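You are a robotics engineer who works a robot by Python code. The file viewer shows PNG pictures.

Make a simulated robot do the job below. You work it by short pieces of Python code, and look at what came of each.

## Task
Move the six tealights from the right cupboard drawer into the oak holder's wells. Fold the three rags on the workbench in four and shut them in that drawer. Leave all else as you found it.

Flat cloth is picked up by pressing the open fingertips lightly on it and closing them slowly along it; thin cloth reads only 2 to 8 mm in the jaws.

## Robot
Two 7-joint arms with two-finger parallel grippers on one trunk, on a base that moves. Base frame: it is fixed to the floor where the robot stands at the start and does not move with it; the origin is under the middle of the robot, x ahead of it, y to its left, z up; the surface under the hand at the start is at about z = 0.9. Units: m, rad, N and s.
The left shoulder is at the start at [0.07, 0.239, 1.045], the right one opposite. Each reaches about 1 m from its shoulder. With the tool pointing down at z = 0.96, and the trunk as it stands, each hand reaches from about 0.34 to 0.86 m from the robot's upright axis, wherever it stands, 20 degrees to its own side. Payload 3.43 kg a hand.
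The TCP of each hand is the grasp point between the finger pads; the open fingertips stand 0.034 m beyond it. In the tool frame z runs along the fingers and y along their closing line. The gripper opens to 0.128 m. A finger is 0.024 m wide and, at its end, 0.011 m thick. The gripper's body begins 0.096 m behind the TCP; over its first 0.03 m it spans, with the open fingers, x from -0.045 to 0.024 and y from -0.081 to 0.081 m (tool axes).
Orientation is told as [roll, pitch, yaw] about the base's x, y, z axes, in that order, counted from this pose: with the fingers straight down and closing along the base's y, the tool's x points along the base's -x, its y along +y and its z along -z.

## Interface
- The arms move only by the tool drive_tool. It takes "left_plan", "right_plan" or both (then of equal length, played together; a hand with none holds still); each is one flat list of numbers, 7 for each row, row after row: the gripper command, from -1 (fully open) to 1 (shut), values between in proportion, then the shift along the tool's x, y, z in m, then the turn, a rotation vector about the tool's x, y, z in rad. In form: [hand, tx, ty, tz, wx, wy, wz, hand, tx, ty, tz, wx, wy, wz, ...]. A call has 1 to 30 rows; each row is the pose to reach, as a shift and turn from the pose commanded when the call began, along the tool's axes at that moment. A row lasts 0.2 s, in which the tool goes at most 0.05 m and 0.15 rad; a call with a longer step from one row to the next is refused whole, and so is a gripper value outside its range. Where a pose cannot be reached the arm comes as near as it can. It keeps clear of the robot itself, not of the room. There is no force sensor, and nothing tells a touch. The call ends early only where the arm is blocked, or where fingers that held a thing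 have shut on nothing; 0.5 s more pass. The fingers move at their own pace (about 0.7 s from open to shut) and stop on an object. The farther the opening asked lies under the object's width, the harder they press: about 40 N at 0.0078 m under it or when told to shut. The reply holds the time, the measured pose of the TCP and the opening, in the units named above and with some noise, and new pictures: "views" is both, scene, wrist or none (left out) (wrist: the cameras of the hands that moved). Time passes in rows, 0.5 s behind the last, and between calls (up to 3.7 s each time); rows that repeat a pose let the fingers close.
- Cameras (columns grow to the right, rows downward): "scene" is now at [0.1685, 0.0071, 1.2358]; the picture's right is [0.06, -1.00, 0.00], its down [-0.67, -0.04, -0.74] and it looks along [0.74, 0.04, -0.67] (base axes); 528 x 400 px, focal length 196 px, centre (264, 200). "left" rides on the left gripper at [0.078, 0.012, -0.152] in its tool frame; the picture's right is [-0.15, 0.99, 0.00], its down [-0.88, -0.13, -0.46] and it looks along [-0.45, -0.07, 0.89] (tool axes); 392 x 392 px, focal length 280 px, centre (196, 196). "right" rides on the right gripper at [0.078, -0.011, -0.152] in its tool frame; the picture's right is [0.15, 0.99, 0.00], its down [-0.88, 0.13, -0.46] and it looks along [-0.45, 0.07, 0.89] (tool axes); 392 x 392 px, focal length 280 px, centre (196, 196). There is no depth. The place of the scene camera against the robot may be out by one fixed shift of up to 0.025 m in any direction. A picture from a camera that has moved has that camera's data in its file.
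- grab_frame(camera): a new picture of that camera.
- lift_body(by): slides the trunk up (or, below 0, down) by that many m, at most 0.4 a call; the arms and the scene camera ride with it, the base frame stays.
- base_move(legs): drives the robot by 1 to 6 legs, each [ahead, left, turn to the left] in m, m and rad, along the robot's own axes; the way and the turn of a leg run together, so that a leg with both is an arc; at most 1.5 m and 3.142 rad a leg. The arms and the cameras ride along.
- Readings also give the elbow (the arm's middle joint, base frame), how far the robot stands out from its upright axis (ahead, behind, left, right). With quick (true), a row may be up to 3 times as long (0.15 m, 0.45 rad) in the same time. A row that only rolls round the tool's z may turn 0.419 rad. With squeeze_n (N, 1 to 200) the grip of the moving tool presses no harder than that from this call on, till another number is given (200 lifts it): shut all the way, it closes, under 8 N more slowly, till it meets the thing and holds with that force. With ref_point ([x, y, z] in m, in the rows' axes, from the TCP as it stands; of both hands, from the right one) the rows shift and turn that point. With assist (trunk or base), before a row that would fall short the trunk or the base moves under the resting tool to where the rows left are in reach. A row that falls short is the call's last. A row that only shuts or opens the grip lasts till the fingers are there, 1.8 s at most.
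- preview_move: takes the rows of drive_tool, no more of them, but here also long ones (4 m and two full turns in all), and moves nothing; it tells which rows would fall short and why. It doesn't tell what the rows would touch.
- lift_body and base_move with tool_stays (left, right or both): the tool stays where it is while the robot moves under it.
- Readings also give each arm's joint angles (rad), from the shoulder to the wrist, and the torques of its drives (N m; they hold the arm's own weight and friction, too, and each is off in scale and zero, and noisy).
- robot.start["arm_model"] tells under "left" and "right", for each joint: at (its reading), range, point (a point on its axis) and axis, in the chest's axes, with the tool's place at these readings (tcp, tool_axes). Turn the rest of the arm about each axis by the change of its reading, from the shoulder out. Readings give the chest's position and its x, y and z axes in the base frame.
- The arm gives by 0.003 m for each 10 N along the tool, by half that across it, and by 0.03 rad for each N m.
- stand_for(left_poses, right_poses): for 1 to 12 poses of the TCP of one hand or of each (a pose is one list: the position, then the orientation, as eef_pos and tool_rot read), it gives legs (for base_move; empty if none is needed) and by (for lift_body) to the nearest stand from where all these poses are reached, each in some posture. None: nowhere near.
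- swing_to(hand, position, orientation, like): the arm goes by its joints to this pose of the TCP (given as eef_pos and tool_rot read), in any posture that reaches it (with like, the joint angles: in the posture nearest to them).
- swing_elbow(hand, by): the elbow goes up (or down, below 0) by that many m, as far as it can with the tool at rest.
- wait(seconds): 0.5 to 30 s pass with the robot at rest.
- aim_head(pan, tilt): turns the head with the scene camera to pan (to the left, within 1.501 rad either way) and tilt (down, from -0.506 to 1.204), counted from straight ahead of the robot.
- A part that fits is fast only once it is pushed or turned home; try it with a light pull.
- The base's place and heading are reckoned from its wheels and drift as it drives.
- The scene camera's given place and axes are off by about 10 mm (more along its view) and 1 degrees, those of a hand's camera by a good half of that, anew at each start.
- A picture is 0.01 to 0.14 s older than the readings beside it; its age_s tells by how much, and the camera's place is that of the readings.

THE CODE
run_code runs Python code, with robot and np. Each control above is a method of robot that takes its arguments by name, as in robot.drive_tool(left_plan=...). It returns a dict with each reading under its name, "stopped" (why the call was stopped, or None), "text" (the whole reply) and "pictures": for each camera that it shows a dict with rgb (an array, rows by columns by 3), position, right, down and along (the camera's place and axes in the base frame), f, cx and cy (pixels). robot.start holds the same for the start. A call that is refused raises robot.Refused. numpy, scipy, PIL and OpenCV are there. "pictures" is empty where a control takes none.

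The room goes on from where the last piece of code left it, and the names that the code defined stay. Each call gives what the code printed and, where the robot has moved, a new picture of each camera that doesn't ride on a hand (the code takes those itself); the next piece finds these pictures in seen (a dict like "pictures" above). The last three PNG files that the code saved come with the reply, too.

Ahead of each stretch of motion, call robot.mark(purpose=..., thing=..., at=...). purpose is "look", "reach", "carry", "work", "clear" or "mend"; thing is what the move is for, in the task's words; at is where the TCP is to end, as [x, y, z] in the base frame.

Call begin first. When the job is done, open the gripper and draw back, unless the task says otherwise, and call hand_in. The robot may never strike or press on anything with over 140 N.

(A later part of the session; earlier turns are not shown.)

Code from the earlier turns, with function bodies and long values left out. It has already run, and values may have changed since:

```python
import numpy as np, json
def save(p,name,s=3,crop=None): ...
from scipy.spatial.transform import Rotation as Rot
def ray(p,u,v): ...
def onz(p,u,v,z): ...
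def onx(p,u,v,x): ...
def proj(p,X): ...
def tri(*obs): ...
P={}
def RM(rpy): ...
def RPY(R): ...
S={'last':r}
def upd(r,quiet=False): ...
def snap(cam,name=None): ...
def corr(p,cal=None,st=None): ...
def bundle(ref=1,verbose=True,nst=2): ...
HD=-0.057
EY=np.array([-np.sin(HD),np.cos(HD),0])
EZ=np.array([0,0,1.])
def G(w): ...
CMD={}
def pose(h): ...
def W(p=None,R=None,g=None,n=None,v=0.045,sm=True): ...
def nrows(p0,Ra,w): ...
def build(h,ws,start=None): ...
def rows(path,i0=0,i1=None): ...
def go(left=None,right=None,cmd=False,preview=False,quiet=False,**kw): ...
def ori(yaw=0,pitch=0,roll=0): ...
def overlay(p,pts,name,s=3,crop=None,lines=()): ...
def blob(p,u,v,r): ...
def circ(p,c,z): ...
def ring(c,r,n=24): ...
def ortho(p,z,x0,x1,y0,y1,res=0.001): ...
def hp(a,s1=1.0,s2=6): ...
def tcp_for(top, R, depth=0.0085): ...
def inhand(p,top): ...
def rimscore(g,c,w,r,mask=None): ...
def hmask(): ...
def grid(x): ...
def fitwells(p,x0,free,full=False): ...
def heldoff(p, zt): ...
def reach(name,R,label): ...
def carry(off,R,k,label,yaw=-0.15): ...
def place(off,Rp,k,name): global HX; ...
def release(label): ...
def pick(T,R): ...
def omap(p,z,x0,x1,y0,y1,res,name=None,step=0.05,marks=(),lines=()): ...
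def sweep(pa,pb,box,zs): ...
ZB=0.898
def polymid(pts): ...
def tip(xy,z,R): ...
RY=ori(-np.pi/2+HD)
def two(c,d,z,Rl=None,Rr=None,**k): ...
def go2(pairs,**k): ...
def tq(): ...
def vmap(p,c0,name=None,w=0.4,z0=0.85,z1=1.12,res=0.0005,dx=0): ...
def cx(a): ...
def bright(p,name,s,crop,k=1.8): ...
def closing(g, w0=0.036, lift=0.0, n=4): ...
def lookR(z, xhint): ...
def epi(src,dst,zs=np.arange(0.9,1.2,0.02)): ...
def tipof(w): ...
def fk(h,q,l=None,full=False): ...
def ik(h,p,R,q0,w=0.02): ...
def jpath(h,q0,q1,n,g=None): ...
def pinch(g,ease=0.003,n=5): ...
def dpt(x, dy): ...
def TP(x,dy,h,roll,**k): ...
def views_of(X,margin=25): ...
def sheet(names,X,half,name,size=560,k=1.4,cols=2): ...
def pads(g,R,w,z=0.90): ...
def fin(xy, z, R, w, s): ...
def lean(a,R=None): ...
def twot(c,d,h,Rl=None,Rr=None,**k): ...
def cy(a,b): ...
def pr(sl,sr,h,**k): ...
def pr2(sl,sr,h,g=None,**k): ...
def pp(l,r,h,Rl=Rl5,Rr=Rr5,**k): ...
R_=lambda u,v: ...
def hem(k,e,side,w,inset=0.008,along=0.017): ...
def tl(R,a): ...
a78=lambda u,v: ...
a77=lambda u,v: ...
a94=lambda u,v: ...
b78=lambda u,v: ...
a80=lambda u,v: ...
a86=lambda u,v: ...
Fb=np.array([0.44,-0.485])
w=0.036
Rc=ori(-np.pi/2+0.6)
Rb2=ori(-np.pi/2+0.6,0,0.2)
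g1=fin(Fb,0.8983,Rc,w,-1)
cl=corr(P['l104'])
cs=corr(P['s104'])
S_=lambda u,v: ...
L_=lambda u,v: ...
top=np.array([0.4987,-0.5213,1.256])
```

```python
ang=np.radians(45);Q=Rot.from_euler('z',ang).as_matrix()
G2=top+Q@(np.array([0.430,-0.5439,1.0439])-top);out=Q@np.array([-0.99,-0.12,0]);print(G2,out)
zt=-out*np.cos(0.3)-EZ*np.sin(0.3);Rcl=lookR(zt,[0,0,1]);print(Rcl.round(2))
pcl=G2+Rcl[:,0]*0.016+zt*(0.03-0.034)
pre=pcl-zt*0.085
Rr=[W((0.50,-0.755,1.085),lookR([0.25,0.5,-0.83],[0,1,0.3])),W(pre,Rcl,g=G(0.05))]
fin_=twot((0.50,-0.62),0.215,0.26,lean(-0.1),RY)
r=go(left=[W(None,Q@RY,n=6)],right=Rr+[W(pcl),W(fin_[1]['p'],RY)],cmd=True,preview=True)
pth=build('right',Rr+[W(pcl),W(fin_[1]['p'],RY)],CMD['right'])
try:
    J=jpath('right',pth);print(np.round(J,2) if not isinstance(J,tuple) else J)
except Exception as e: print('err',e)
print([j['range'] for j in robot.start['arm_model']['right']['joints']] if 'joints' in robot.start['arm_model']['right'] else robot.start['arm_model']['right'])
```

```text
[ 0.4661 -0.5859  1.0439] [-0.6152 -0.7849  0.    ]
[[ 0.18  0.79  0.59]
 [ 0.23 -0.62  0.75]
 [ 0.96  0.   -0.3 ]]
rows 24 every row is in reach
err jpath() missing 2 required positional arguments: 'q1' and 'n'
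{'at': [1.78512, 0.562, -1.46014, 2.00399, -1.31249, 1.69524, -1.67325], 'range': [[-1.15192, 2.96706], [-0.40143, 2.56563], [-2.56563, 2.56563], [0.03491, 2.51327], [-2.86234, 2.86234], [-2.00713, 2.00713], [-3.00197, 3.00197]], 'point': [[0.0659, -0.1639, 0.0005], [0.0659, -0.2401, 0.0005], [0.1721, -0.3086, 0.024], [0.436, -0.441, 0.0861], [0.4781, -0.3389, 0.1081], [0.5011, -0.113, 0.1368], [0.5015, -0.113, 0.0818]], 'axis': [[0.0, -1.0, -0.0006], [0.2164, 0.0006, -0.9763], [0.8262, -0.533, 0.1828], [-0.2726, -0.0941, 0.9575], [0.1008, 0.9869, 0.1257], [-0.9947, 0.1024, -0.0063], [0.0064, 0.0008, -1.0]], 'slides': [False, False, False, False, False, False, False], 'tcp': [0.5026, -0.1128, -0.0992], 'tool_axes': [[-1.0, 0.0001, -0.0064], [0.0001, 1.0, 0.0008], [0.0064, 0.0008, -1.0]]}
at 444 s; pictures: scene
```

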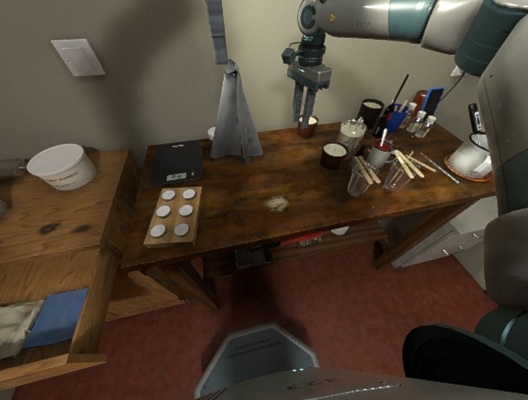

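```python
def trace(h,pth,step=2):
    q=np.array(S['last'][h+'_joint angles'])
    for i,(p,R) in enumerate(zip(pth[0],pth[1])):
        q,e=ik(h,p,R,q)
        if i%step==0: print(i,q.round(2),round(e,3),'tcp',p.round(3),'wrist',(p-R[:,2]*0.236).round(3))
trace('right',pth)
print()
ang=np.radians(80);Q2=Rot.from_euler('z',ang).as_matrix()
G2b=top+Q2@(np.array([0.430,-0.5439,1.0439])-top);out2=Q2@np.array([-0.99,-0.12,0])
zt2=-out2*np.cos(0.35)-EZ*np.sin(0.35);Rcl2=lookR(zt2,[0,0,1]);pcl2=G2b+Rcl2[:,0]*0.016-zt2*0.004
pth2=build('right',[W(pcl2-zt2*0.085,Rcl2),W(pcl2),W(fin_[1]['p'],RY)],CMD['right']);trace('right',pth2)
```

```text
0 [ 1.89  0.6  -1.94  1.29 -1.27  1.47 -1.27] 0.0 tcp [ 0.585 -0.76   1.07 ] wrist [ 0.585 -0.76   1.306]
2 [ 1.9   0.79 -1.88  1.5  -1.21  1.32 -1.14] 0.0 tcp [ 0.551 -0.758  1.076] wrist [ 0.53  -0.81   1.305]
4 [ 1.87  0.97 -1.83  1.68 -1.16  1.14 -1.04] 0.0 tcp [ 0.517 -0.756  1.082] wrist [ 0.472 -0.854  1.292]
6 [ 1.83  1.11 -1.8   1.85 -1.12  0.93 -0.93] 0.0 tcp [ 0.488 -0.74   1.085] wrist [ 0.42  -0.874  1.267]
8 [ 1.78  1.19 -1.8   2.01 -1.13  0.68 -0.76] 0.0 tcp [ 0.464 -0.71   1.085] wrist [ 0.374 -0.869  1.233]
10 [ 1.74  1.25 -1.86  2.17 -1.26  0.38 -0.51] 0.0 tcp [ 0.441 -0.679  1.085] wrist [ 0.326 -0.854  1.196]
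12 [ 1.33  1.27 -1.52  2.31 -2.09  0.23  0.36] 0.002 tcp [ 0.424 -0.646  1.083] wrist [ 0.285 -0.823  1.153]
14 [ 1.19  1.09 -1.38  2.24 -2.3   0.34  0.53] 0.0 tcp [ 0.462 -0.594  1.066] wrist [ 0.323 -0.772  1.135]
16 [ 1.47  1.07 -1.48  2.15 -1.67  0.58 -0.  ] 0.0 tcp [ 0.472 -0.614  1.087] wrist [ 0.36  -0.781  1.21 ]
18 [ 1.62  1.01 -1.46  2.02 -1.41  0.93 -0.25] 0.0 tcp [ 0.478 -0.642  1.113] wrist [ 0.395 -0.784  1.283]
20 [ 1.75  0.92 -1.48  1.87 -1.3   1.26 -0.39] 0.0 tcp [ 0.483 -0.67   1.139] wrist [ 0.431 -0.774  1.345]
22 [ 1.86  0.81 -1.53  1.71 -1.27  1.54 -0.53] 0.0 tcp [ 0.488 -0.699  1.166] wrist [ 0.464 -0.754  1.394]
24 [ 1.94  0.71 -1.59  1.57 -1.29  1.79 -0.68] 0.0 tcp [ 0.494 -0.727  1.192] wrist [ 0.494 -0.727  1.428]

0 [ 1.89  0.6  -1.94  1.29 -1.27  1.47 -1.27] 0.0 tcp [ 0.585 -0.76   1.07 ] wrist [ 0.585 -0.76   1.306]
2 [ 1.85  0.7  -1.85  1.32 -1.1   1.41 -1.27] 0.0 tcp [ 0.567 -0.74   1.074] wrist [ 0.572 -0.803  1.302]
4 [ 1.77  0.79 -1.76  1.37 -0.93  1.33 -1.27] 0.0 tcp [ 0.549 -0.72   1.079] wrist [ 0.555 -0.842  1.281]
6 [ 1.67  0.88 -1.67  1.43 -0.75  1.21 -1.3 ] 0.0 tcp [ 0.532 -0.7    1.083] wrist [ 0.533 -0.872  1.245]
8 [ 1.53  0.95 -1.58  1.52 -0.56  1.08 -1.36] 0.0 tcp [ 0.514 -0.681  1.087] wrist [ 0.507 -0.889  1.197]
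10 [ 1.43  0.93 -1.54  1.6  -0.47  0.92 -1.39] 0.0 tcp [ 0.507 -0.631  1.075] wrist [ 0.495 -0.852  1.156]
12 [ 1.55  0.89 -1.64  1.65 -0.6   0.87 -1.24] 0.0 tcp [ 0.507 -0.606  1.075] wrist [ 0.496 -0.815  1.185]
14 [ 1.77  0.88 -1.76  1.66 -0.78  1.01 -1.02] 0.0 tcp [ 0.504 -0.637  1.104] wrist [ 0.495 -0.808  1.266]
16 [ 1.95  0.82 -1.85  1.64 -0.91  1.19 -0.87] 0.0 tcp [ 0.501 -0.667  1.133] wrist [ 0.494 -0.788  1.336]
18 [ 2.09  0.75 -1.92  1.61 -1.01  1.38 -0.8 ] 0.0 tcp [ 0.497 -0.697  1.163] wrist [ 0.494 -0.76   1.39 ]
20 [ 2.19  0.66 -2.    1.57 -1.1   1.56 -0.77] 0.0 tcp [ 0.494 -0.727  1.192] wrist [ 0.494 -0.727  1.428]
at 444 s; pictures: none, as the robot has not moved
```

```python
pre=pcl2-zt2*0.085
robot.mark(purpose='reach',thing='grey rag, second corner',at=pcl2.round(4).tolist())
go(left=[W(None,Q2@RY,n=10)],right=[W(pre,Rcl2,g=G(0.05),n=10)],cmd=True,views='none')
snap('left','l105');snap('scene','s105');snap('right','r105')
bright(P['l105'],'l.png',2.5,(0,0,392,392),1.5);bright(P['s105'],'s.png',7,(190,40,330,200),1.5);overlay(P['r105'],[G2b],'r.png',2.5)
```

```text
t 446.4 stopped None | base [-0.1138, -0.4305, -0.054] chest z 1.2229
  left [0.4985, -0.5217, 1.2901] [0.009, 0.002, -0.232] gap 0.0013 q [2.161, 0.035, -1.723, 1.1, 2.149, -1.733, 0.892] elb [0.325, -0.235, 1.458]
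  right [0.5049, -0.6705, 1.0894] [-0.003, 1.215, -1.621] gap 0.0506 q [1.452, 0.988, -1.52, 1.569, -0.457, 1.018, -1.403] elb [0.182, -1.029, 1.194]
at 447 s; pictures: scene, l.png, s.png, r.png
```

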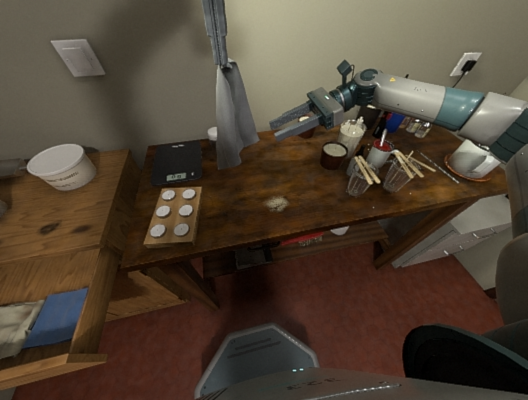

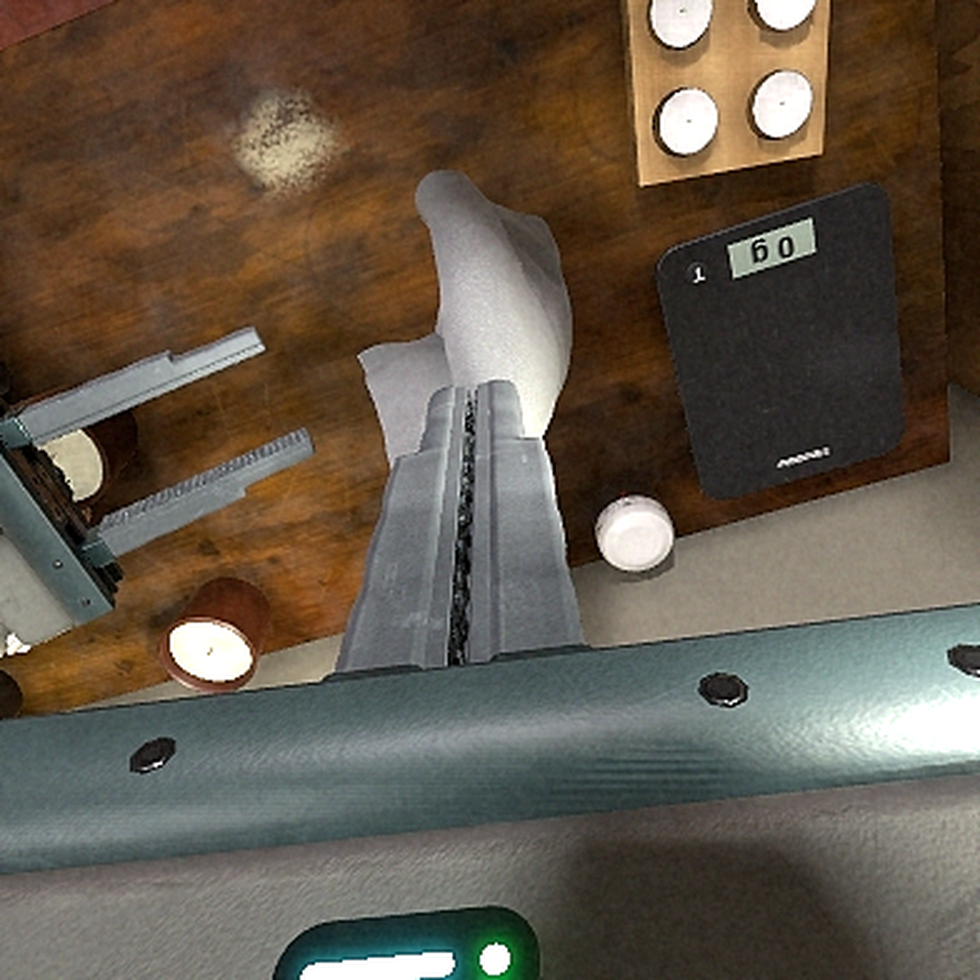

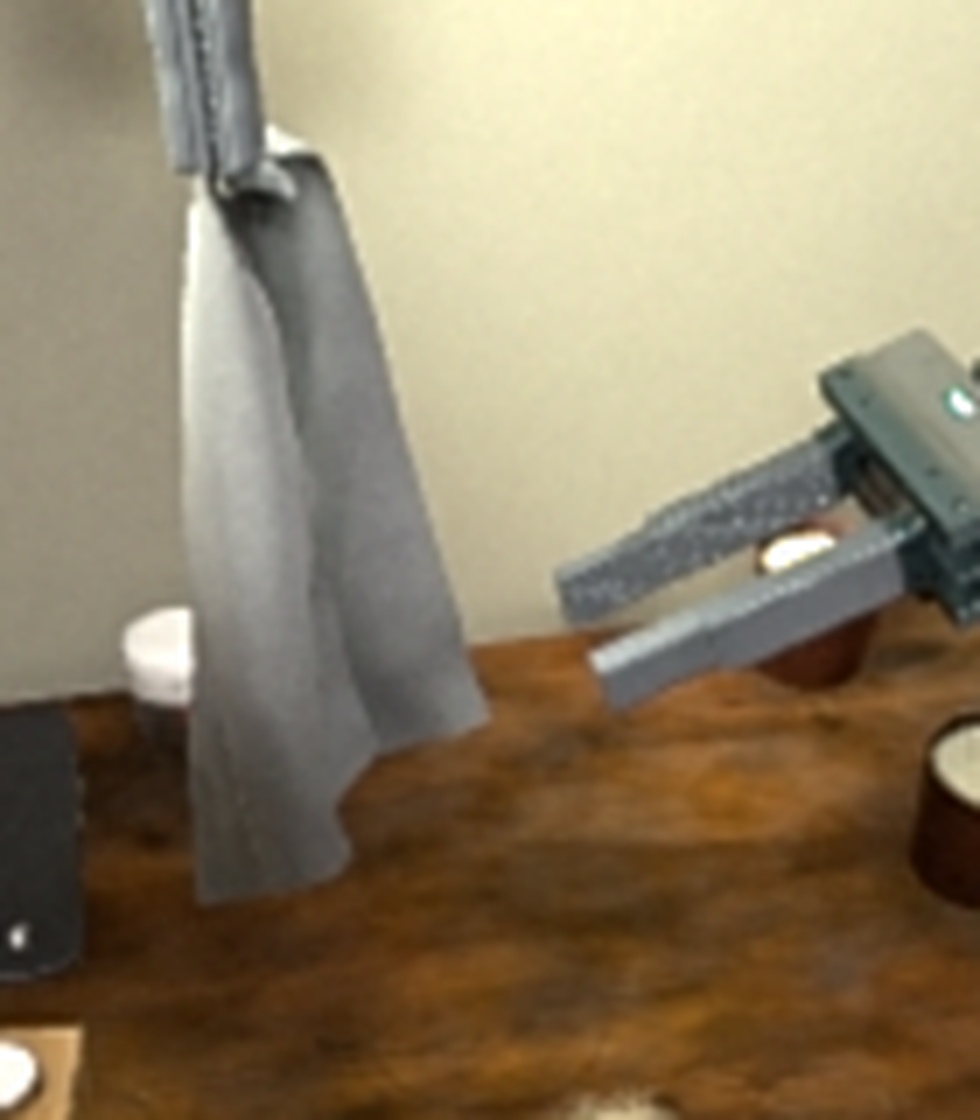

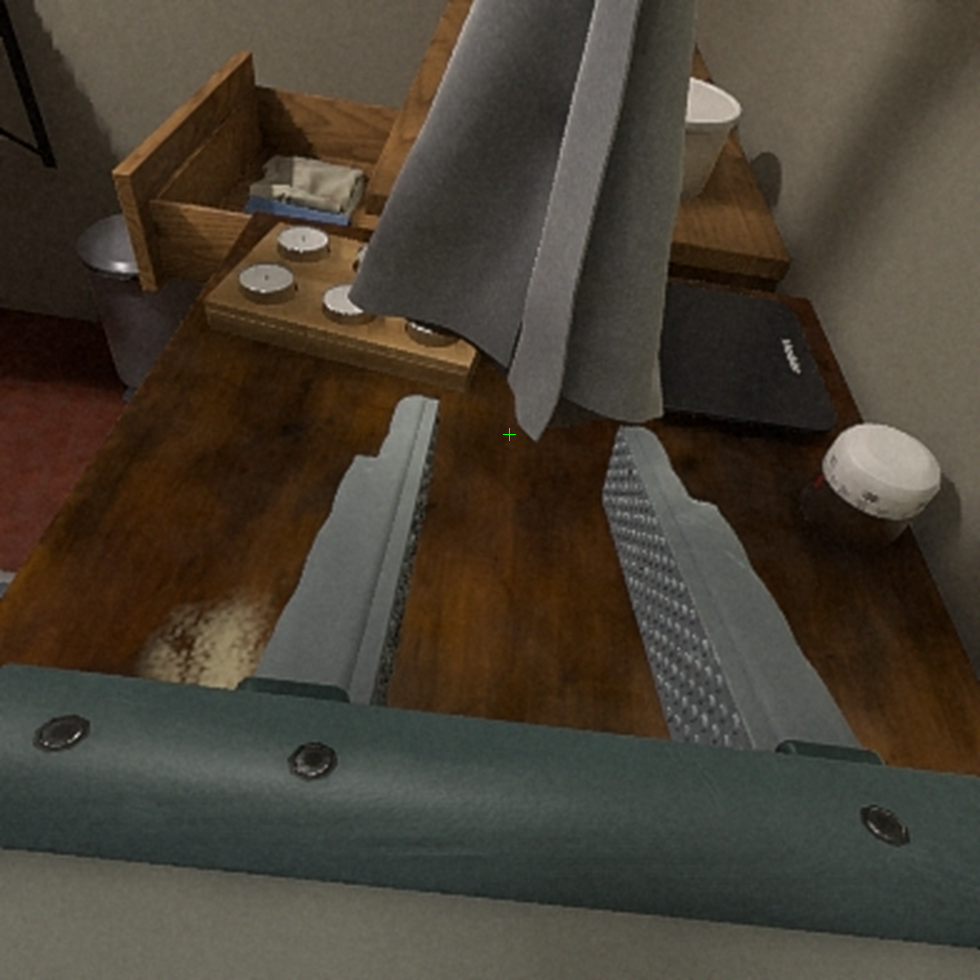

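```python
cl,cs,cr=corr(P['l105']),corr(P['s105']),corr(P['r105'])
t=tri((cr,536/2.5,440/2.5),(cl,358/2.5,356/2.5),(cs,190+488/7,40+716/7));print(t,np.linalg.norm(t[0]-top))
t2=tri((cr,510/2.5,378/2.5),(cl,437/2.5,335/2.5),(cs,190+375/7,40+757/7));print('inner end of flap',t2)
G2=t[0];pcl=G2+Rcl2[:,0]*0.0155+zt2*(0.027-0.034)+Rcl2[:,1]*(((t2[0]-G2)@Rcl2[:,1])*0.3)
print(pcl,(t2[0]-G2)@Rcl2)
go(right=[W(pcl-zt2*0.035,n=2),W(pcl,g=G(0.04),n=2,sm=False),W(g=1,n=1)],cmd=True,views='none')
snap('right','r106');snap('scene','s106');snap('left','l106')
save(P['r106'],'r.png',2);bright(P['s106'],'s.png',6,(190,40,330,200),1.5);print()
```

```text
(array([ 0.5138, -0.6014,  1.0466]), [0.005, 0.0032, 0.0026]) 0.22469738450818186
inner end of flap (array([ 0.5139, -0.5536,  1.0365]), [0.0035, 0.0059, 0.0037])
[ 0.513  -0.6026  1.0636] [ 0.0069 -0.0025  0.0483]
t 451.6 stopped None | base [-0.1139, -0.4306, -0.054] chest z 1.2229
  left [0.4984, -0.5218, 1.2901] [0.009, 0.002, -0.232] gap 0.0013 q [2.161, 0.033, -1.721, 1.1, 2.149, -1.735, 0.89] elb [0.325, -0.236, 1.458]
  right [0.5125, -0.6022, 1.0625] [-0.01, 1.216, -1.634] gap 0.0019 q [1.41, 0.892, -1.527, 1.618, -0.51, 0.867, -1.361] elb [0.213, -1.004, 1.178]
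at 452 s; pictures: scene, r.png, s.png
```

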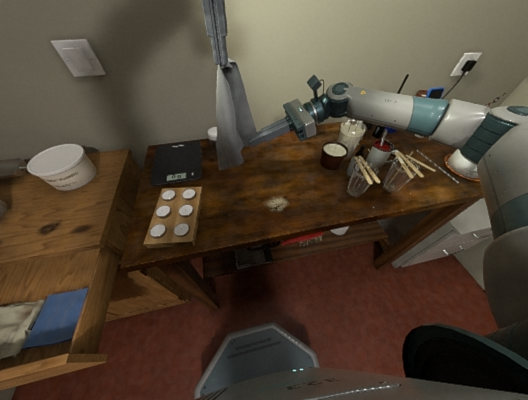

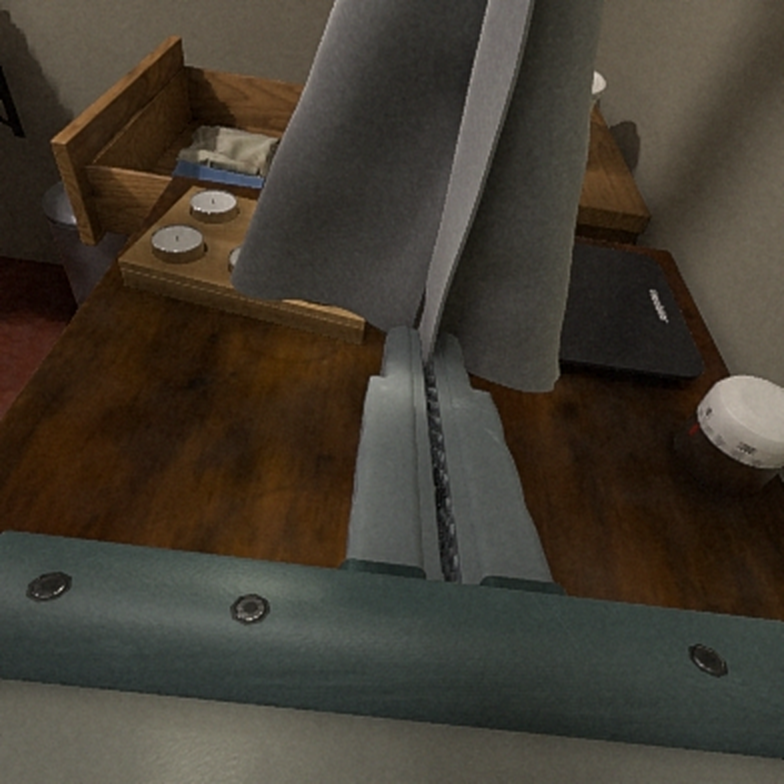

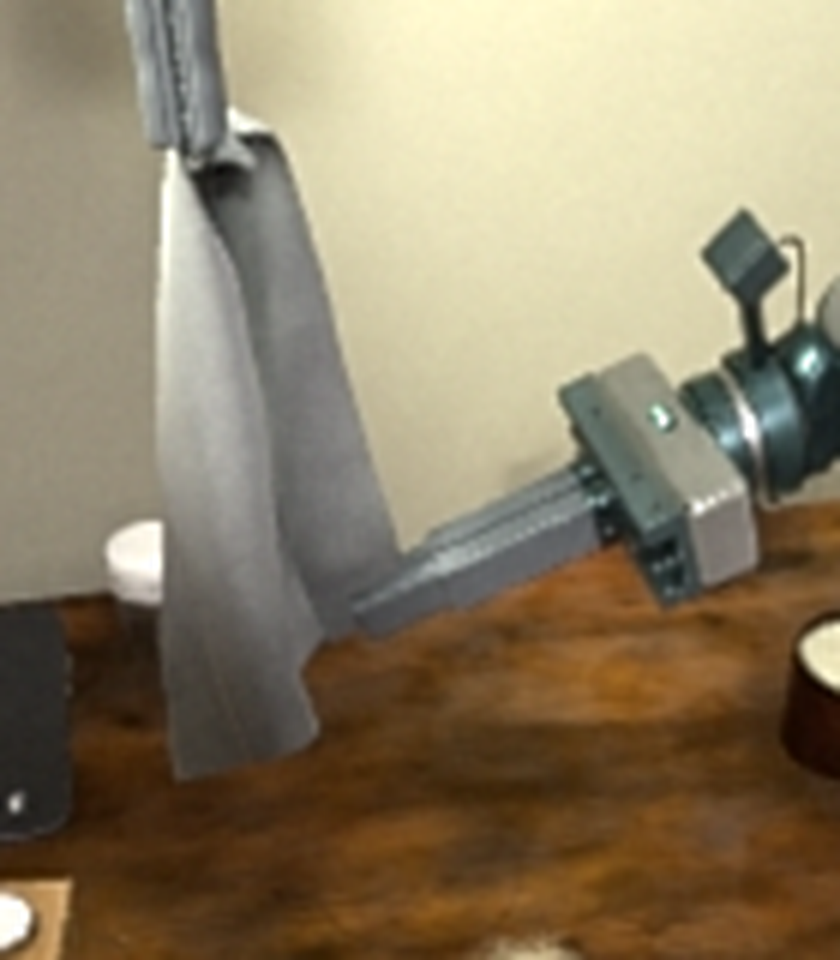

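```python
tl0=CMD['left'][0]+CMD['left'][1][:,2]*0.034;tr0=CMD['right'][0]+CMD['right'][1][:,2]*0.034
m0=(tl0+tr0)/2;a0=np.arctan2(tl0[2]-tr0[2],tl0[1]-tr0[1]);print(m0,a0,np.linalg.norm(tl0-tr0))
c0=np.array([0.555,-0.625,0]);m1=np.array([c0[0],c0[1],ZB+0.255]);a1=-0.07
from scipy.spatial.transform import Slerp
RL,RR=lean(-0.08),lean(0.1)
sl=Slerp([0,1],Rot.from_matrix([CMD['left'][1],RL]));sr=Slerp([0,1],Rot.from_matrix([CMD['right'][1],RR]))
prs=[]
for i in range(1,12):
    t=i/11;a=a0+(a1-a0)*t;m=m0+(m1-m0)*t;dd=0.211-0.012*np.sin(np.pi*t)+0.001*t
    v=(EY*np.cos(a)+EZ*np.sin(a))*dd/2+np.array([(tl0-tr0)[0]/2*(1-t),0,0])
    Ra,Rb=sl(t).as_matrix(),sr(t).as_matrix()
    prs.append((W(m+v-Ra[:,2]*0.034,Ra,n=1),W(m-v-Rb[:,2]*0.034,Rb,n=1)))
r=go2(prs,cmd=True,preview=True)
if 'every row' in r['text']:
    robot.mark(purpose='work',thing='grey rag, hang it out',at=prs[-1][0]['p'].round(4).tolist())
    go2(prs,cmd=True,views='none')
    snap('right','r107');snap('left','l107');snap('scene','s107')
    save(P['r107'],'r.png',2);bright(P['l107'],'l.png',2,(0,0,392,392),1.6);vmap(P['s107'],c0,'s.png',w=0.4,z0=0.85,z1=1.22);print()
```

```text
[ 0.5074 -0.5454  1.1539] 1.3272484175026698 0.21083775907958927
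rows 11 every row is in reach
t 455.8 stopped None | base [-0.1139, -0.4305, -0.054] chest z 1.2238
  left [0.5611, -0.5168, 1.1789] [0.003, -0.073, -1.625] gap 0.0013 q [1.899, 0.086, -1.604, 1.107, 1.897, -1.642, -0.527] elb [0.374, -0.217, 1.361]
  right [0.5493, -0.7326, 1.1931] [0.0, 0.1, -1.627] gap 0.0019 q [2.101, 0.625, -1.937, 1.353, -1.077, 1.564, -0.909] elb [0.248, -0.919, 1.399]
at 457 s; pictures: scene, r.png, l.png, s.png
```

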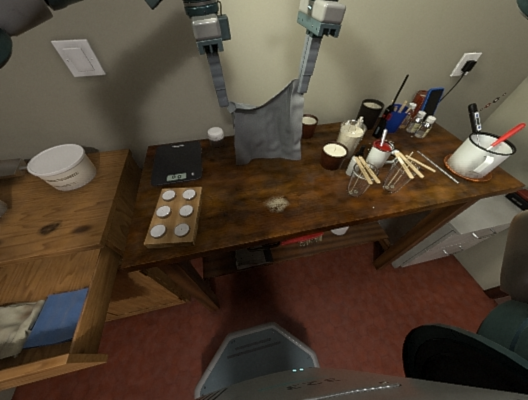

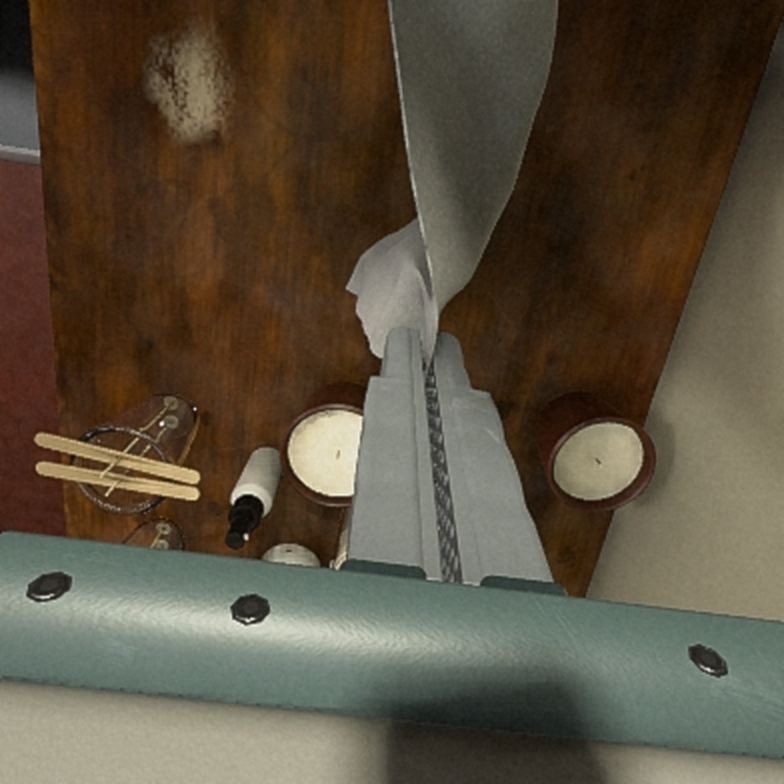

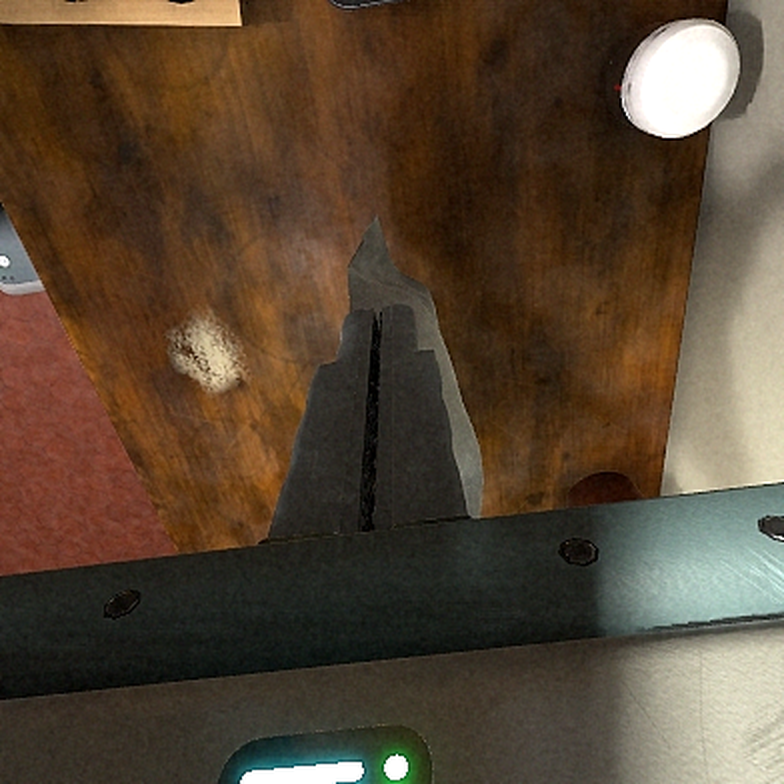

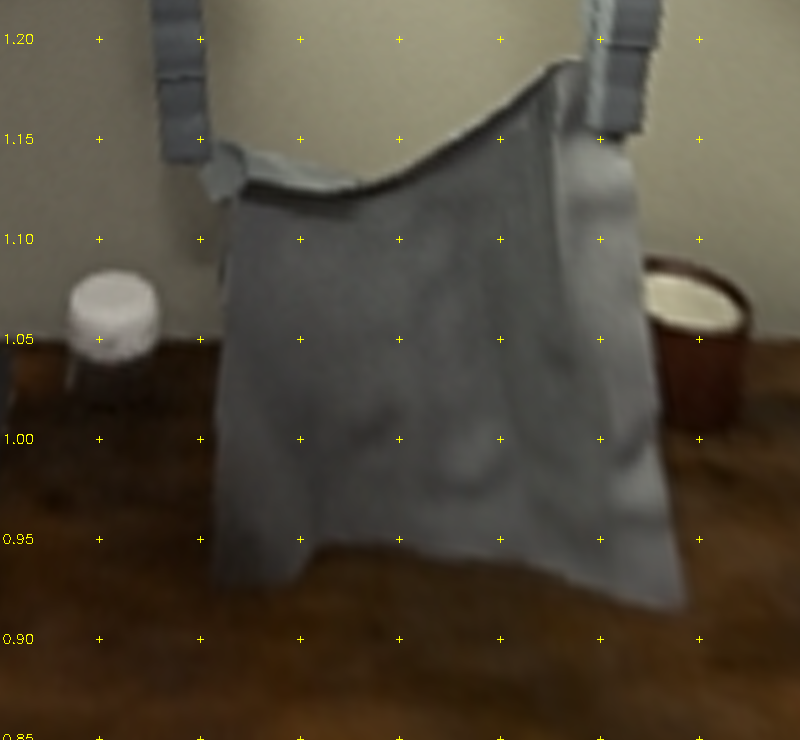

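```python
def two3(c,d,h,dz=0.012,Rl=None,Rr=None,**k):
    a,_=twot(c,d,h-dz/2,Rl,Rr,**k);_,b=twot(c,d,h+dz/2,Rl,Rr,**k);return a,b
c0=np.array([0.338,-0.625,0])
prs=[two3((0.45,-0.625),0.222,0.262,n=4),two3(cx(0.01),0.227,0.262,n=4),two3(cx(0),0.227,0.255,n=1)]
r=go2(prs,cmd=True,preview=True)
if 'every row' in r['text']:
    go2(prs,cmd=True,views='none')
    snap('right','r108');snap('left','l108');snap('scene','s108')
    save(P['r108'],'r.png',2);bright(P['l108'],'l.png',2,(0,0,392,392),1.6);vmap(P['s108'],c0,'s.png',w=0.4,z0=0.85,z1=1.22);print()
```

```text
rows 9 every row is in reach
t 460.6 stopped None | base [-0.1139, -0.4305, -0.054] chest z 1.224
  left [0.3441, -0.5099, 1.1807] [0.0, -0.077, -1.627] gap 0.0013 q [2.009, 0.234, -1.541, 1.873, 2.007, -1.491, 0.075] elb [0.354, -0.152, 1.405]
  right [0.3314, -0.7417, 1.1926] [0.0, 0.1, -1.627] gap 0.0019 q [2.337, 0.99, -1.937, 2.1, -1.033, 1.536, -0.525] elb [0.117, -1.027, 1.397]
at 461 s; pictures: scene, r.png, l.png, s.png
```

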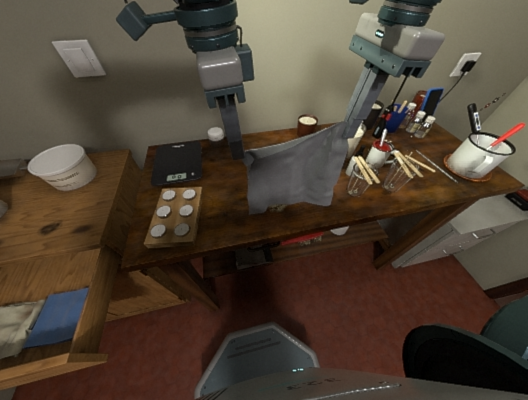

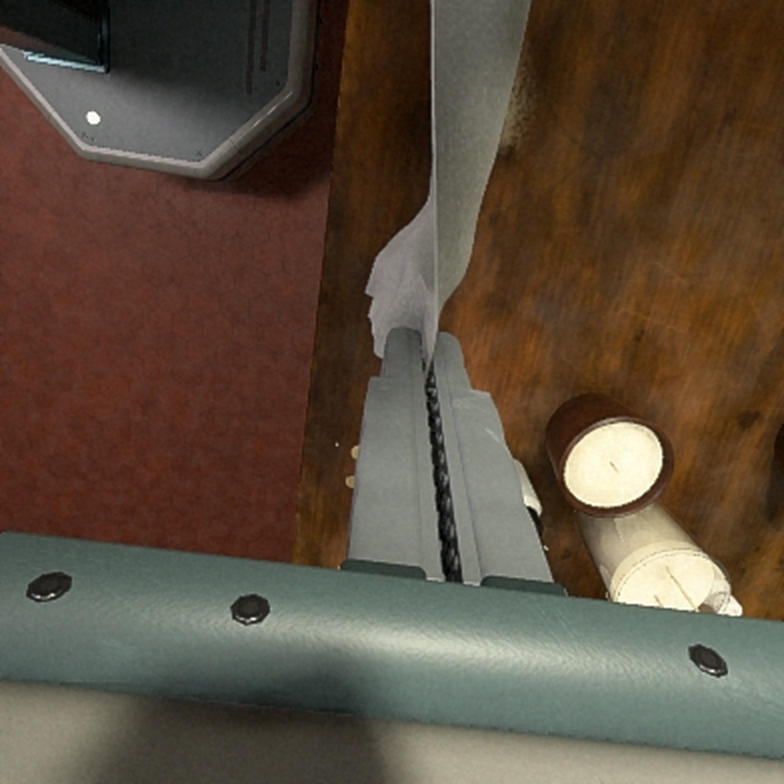

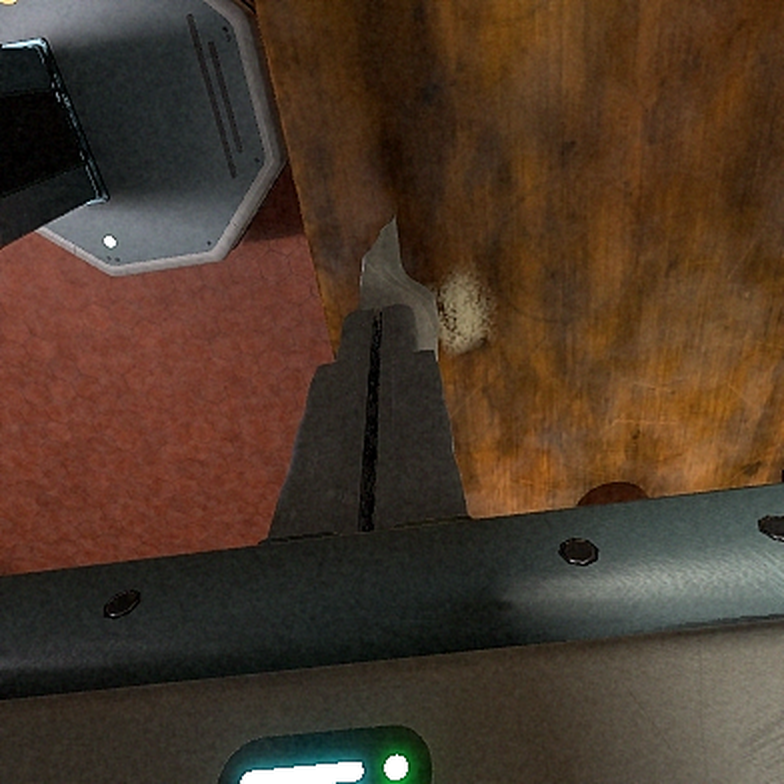

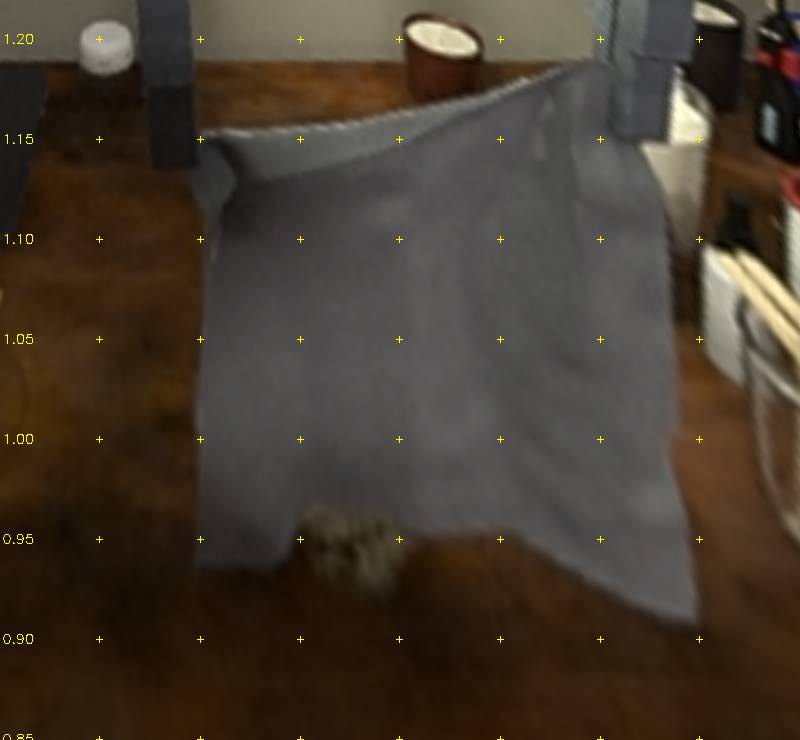

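```python
c0=np.array([0.335,-0.612,0]);d=0.228
Ro=lambda a:ori(-np.pi/2+HD,0,-a)
prs=[two3(cx(0.008),d,0.218,n=2),two3(cx(0.055),d,0.175,n=2),two3(cx(0.12),d,0.125,0.008,lean(-0.04,Ro(0.15)),lean(0.05,Ro(0.15)),n=3),two3(cx(0.175),d,0.068,0.004,Ro(0.35),Ro(0.35),n=3),two3(cx(0.208),d,0.028,0,Ro(0.45),Ro(0.45),n=2),two3(cx(0.22),d,0.016,0,Ro(0.45),Ro(0.45),n=1,sm=False)]
off=[two3(cx(0.22),d,0.016,0,Ro(0.45),Ro(0.45),g=G(0.022),n=1,sm=False),two3(cx(0.262),d,0.017,0,Ro(0.45),Ro(0.45),n=3),two3(cx(0.25),d,0.075,0,Ro(0.3),Ro(0.3),n=2),two3(cx(0.17),d,0.10,0,Ro(0.1),Ro(0.1),g=G(0.034),n=2),two3(cx(0.125)-EY[:2]*0.01,d,0.10,0,RY,RY,g=G(0.04),n=2)]
r=go2(prs+off,cmd=True,preview=True)
if 'every row' in r['text']:
    robot.mark(purpose='work',thing='grey rag, lay it out flat',at=prs[-1][0]['p'].round(4).tolist())
    go2(prs,cmd=True,views='none')
    snap('scene','s109');snap('left','l109');snap('right','r109')
    omap(P['s109'],0.90,0.27,0.65,-0.80,-0.40,0.0005,'s.png');save(P['r109'],'r.png',2);bright(P['l109'],'l.png',2,(0,0,392,392),1.8);print()
```

```text
rows 23 left hand would fall short: row 13, 14, 15, 16, 17, 18 (row 13: the arm is stretched; short by 0.018 m and 0.0 rad; another posture of the arm reaches the last pose; with assist the robot looks for a place from which the rows are in reach)
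at 462 s; pictures: scene
```

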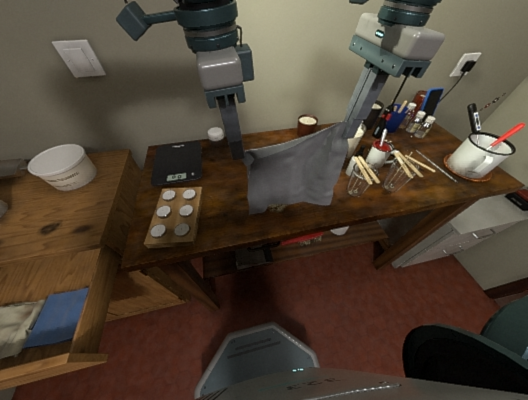

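```python
prs=[two3(cx(0.008),d,0.218,n=2),two3(cx(0.055),d,0.175,n=2),two3(cx(0.12),d,0.125,0.008,lean(-0.04),lean(0.05,Ro(0.12)),n=3),two3(cx(0.175),d,0.068,0.004,Ro(0.05),Ro(0.28),n=3),two3(cx(0.208),d,0.025,0.003,Ro(0.08),Ro(0.35),n=2),two3(cx(0.22),d,0.012,0.004,Ro(0.08),Ro(0.35),n=1,sm=False)]
off=[two3(cx(0.22),d,0.012,0.004,Ro(0.08),Ro(0.35),g=G(0.02),n=1,sm=False),two3(cx(0.265),d,0.009,0.006,Ro(0.08),Ro(0.35),n=3),two3(cx(0.255),d,0.07,0,Ro(0.05),Ro(0.25),n=2),two3(cx(0.18),d,0.10,0,RY,Ro(0.1),g=G(0.034),n=2),two3(cx(0.135)-EY[:2]*0.01,d,0.10,0,RY,RY,g=G(0.04),n=2)]
r=go2(prs+off,cmd=True,preview=True)
if 'every row' in r['text']:
    robot.mark(purpose='work',thing='grey rag, lay it out flat',at=prs[-1][0]['p'].round(4).tolist())
    go2(prs,cmd=True,views='none')
    snap('scene','s109');snap('left','l109');snap('right','r109')
    omap(P['s109'],0.90,0.27,0.65,-0.80,-0.40,0.0005,'s.png');save(P['r109'],'r.png',2);bright(P['l109'],'l.png',2,(0,0,392,392),1.8);print()
```

```text
rows 23 every row is in reach
t 465.4 stopped None | base [-0.1139, -0.4306, -0.054] chest z 1.2238
  left [0.5629, -0.5111, 0.9416] [-0.082, 0.009, -1.625] gap 0.0013 q [1.602, 0.054, -1.77, 1.107, 1.751, -1.454, -0.536] elb [0.396, -0.231, 1.231]
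  right [0.5592, -0.7389, 0.9438] [-0.347, -0.003, -1.625] gap 0.0019 q [1.702, 0.443, -2.061, 1.037, -1.075, 1.569, -1.086] elb [0.329, -0.856, 1.261]
at 466 s; pictures: scene, s.png, r.png, l.png
```

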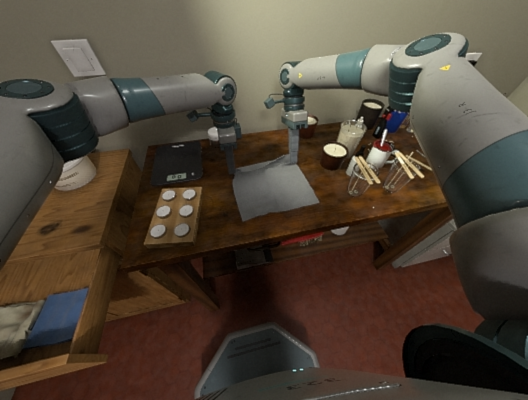

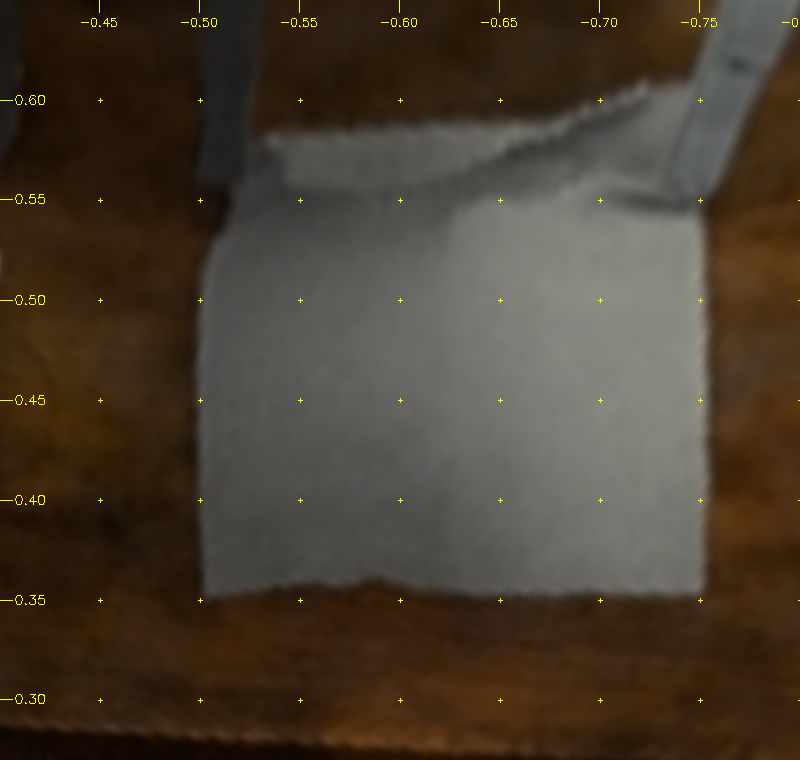

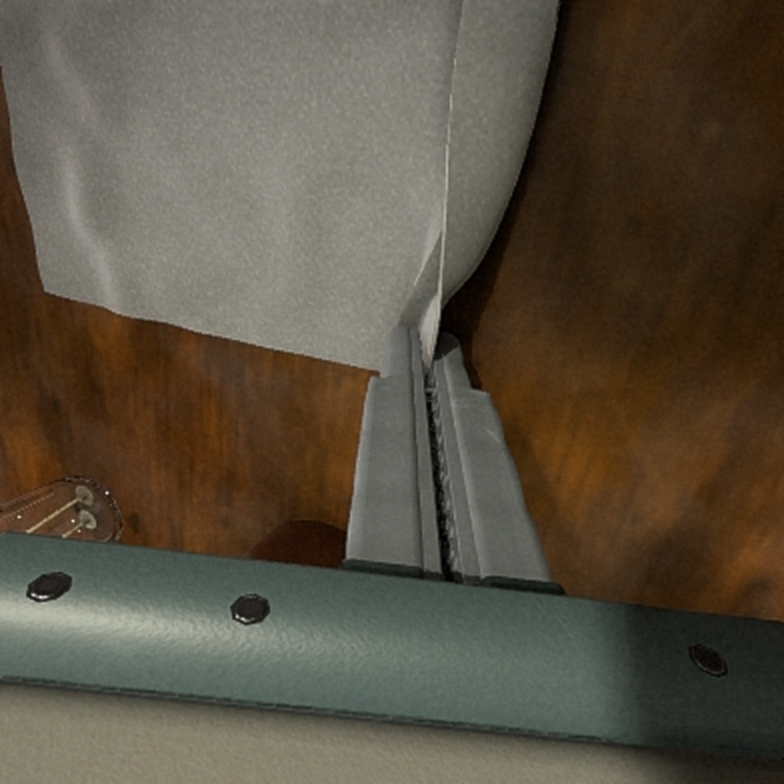

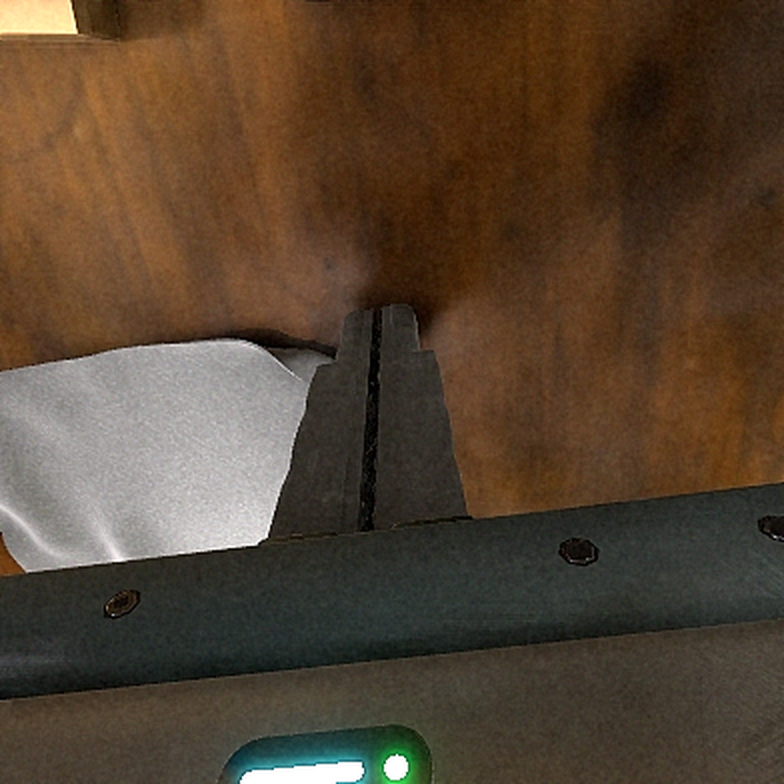

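```python
cs_=lambda a:cx(a)-EY[:2]*0.006
off=[two3(cx(0.22),d,0.012,0.004,Ro(0.08),Ro(0.35),g=G(0.022),n=1,sm=False),two3(cs_(0.232),d-0.016,0.008,0.006,Ro(0.08),Ro(0.35),n=1),two3(cs_(0.275),d-0.022,0.007,0.006,Ro(0.06),Ro(0.3),n=3),two3(cs_(0.268),d-0.015,0.07,0,Ro(0.05),Ro(0.25),n=2),two3(cs_(0.19),d,0.10,0,RY,Ro(0.1),g=G(0.034),n=2),two3(cx(0.145)-EY[:2]*0.008,d,0.10,0,RY,RY,g=G(0.04),n=2)]
r=go2(off,cmd=True,preview=True)
if 'every row' in r['text']:
    robot.mark(purpose='clear',thing='grey rag',at=off[-1][0]['p'].round(4).tolist())
    go2(off,cmd=True,views='none')
    snap('scene','s110');snap('left','l110');snap('right','r110')
    omap(P['s110'],0.90,0.27,0.67,-0.80,-0.40,0.0005,'s.png');save(P['r110'],'r.png',2.5);bright(P['l110'],'l.png',2.5,(0,0,392,392),1.8);print()
```

```text
rows 11 every row is in reach
t 468.8 stopped None | base [-0.1139, -0.4305, -0.054] chest z 1.2232
  left [0.4857, -0.5142, 1.0318] [0.0, 0.004, -1.623] gap 0.0403 q [1.778, 0.15, -1.742, 1.517, 1.778, -1.447, -0.23] elb [0.389, -0.189, 1.306]
  right [0.4731, -0.7418, 1.0317] [0.004, 0.0, -1.623] gap 0.0397 q [2.009, 0.763, -2.087, 1.796, -1.309, 1.309, -0.656] elb [0.229, -0.968, 1.349]
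at 469 s; pictures: scene, s.png, r.png, l.png
```

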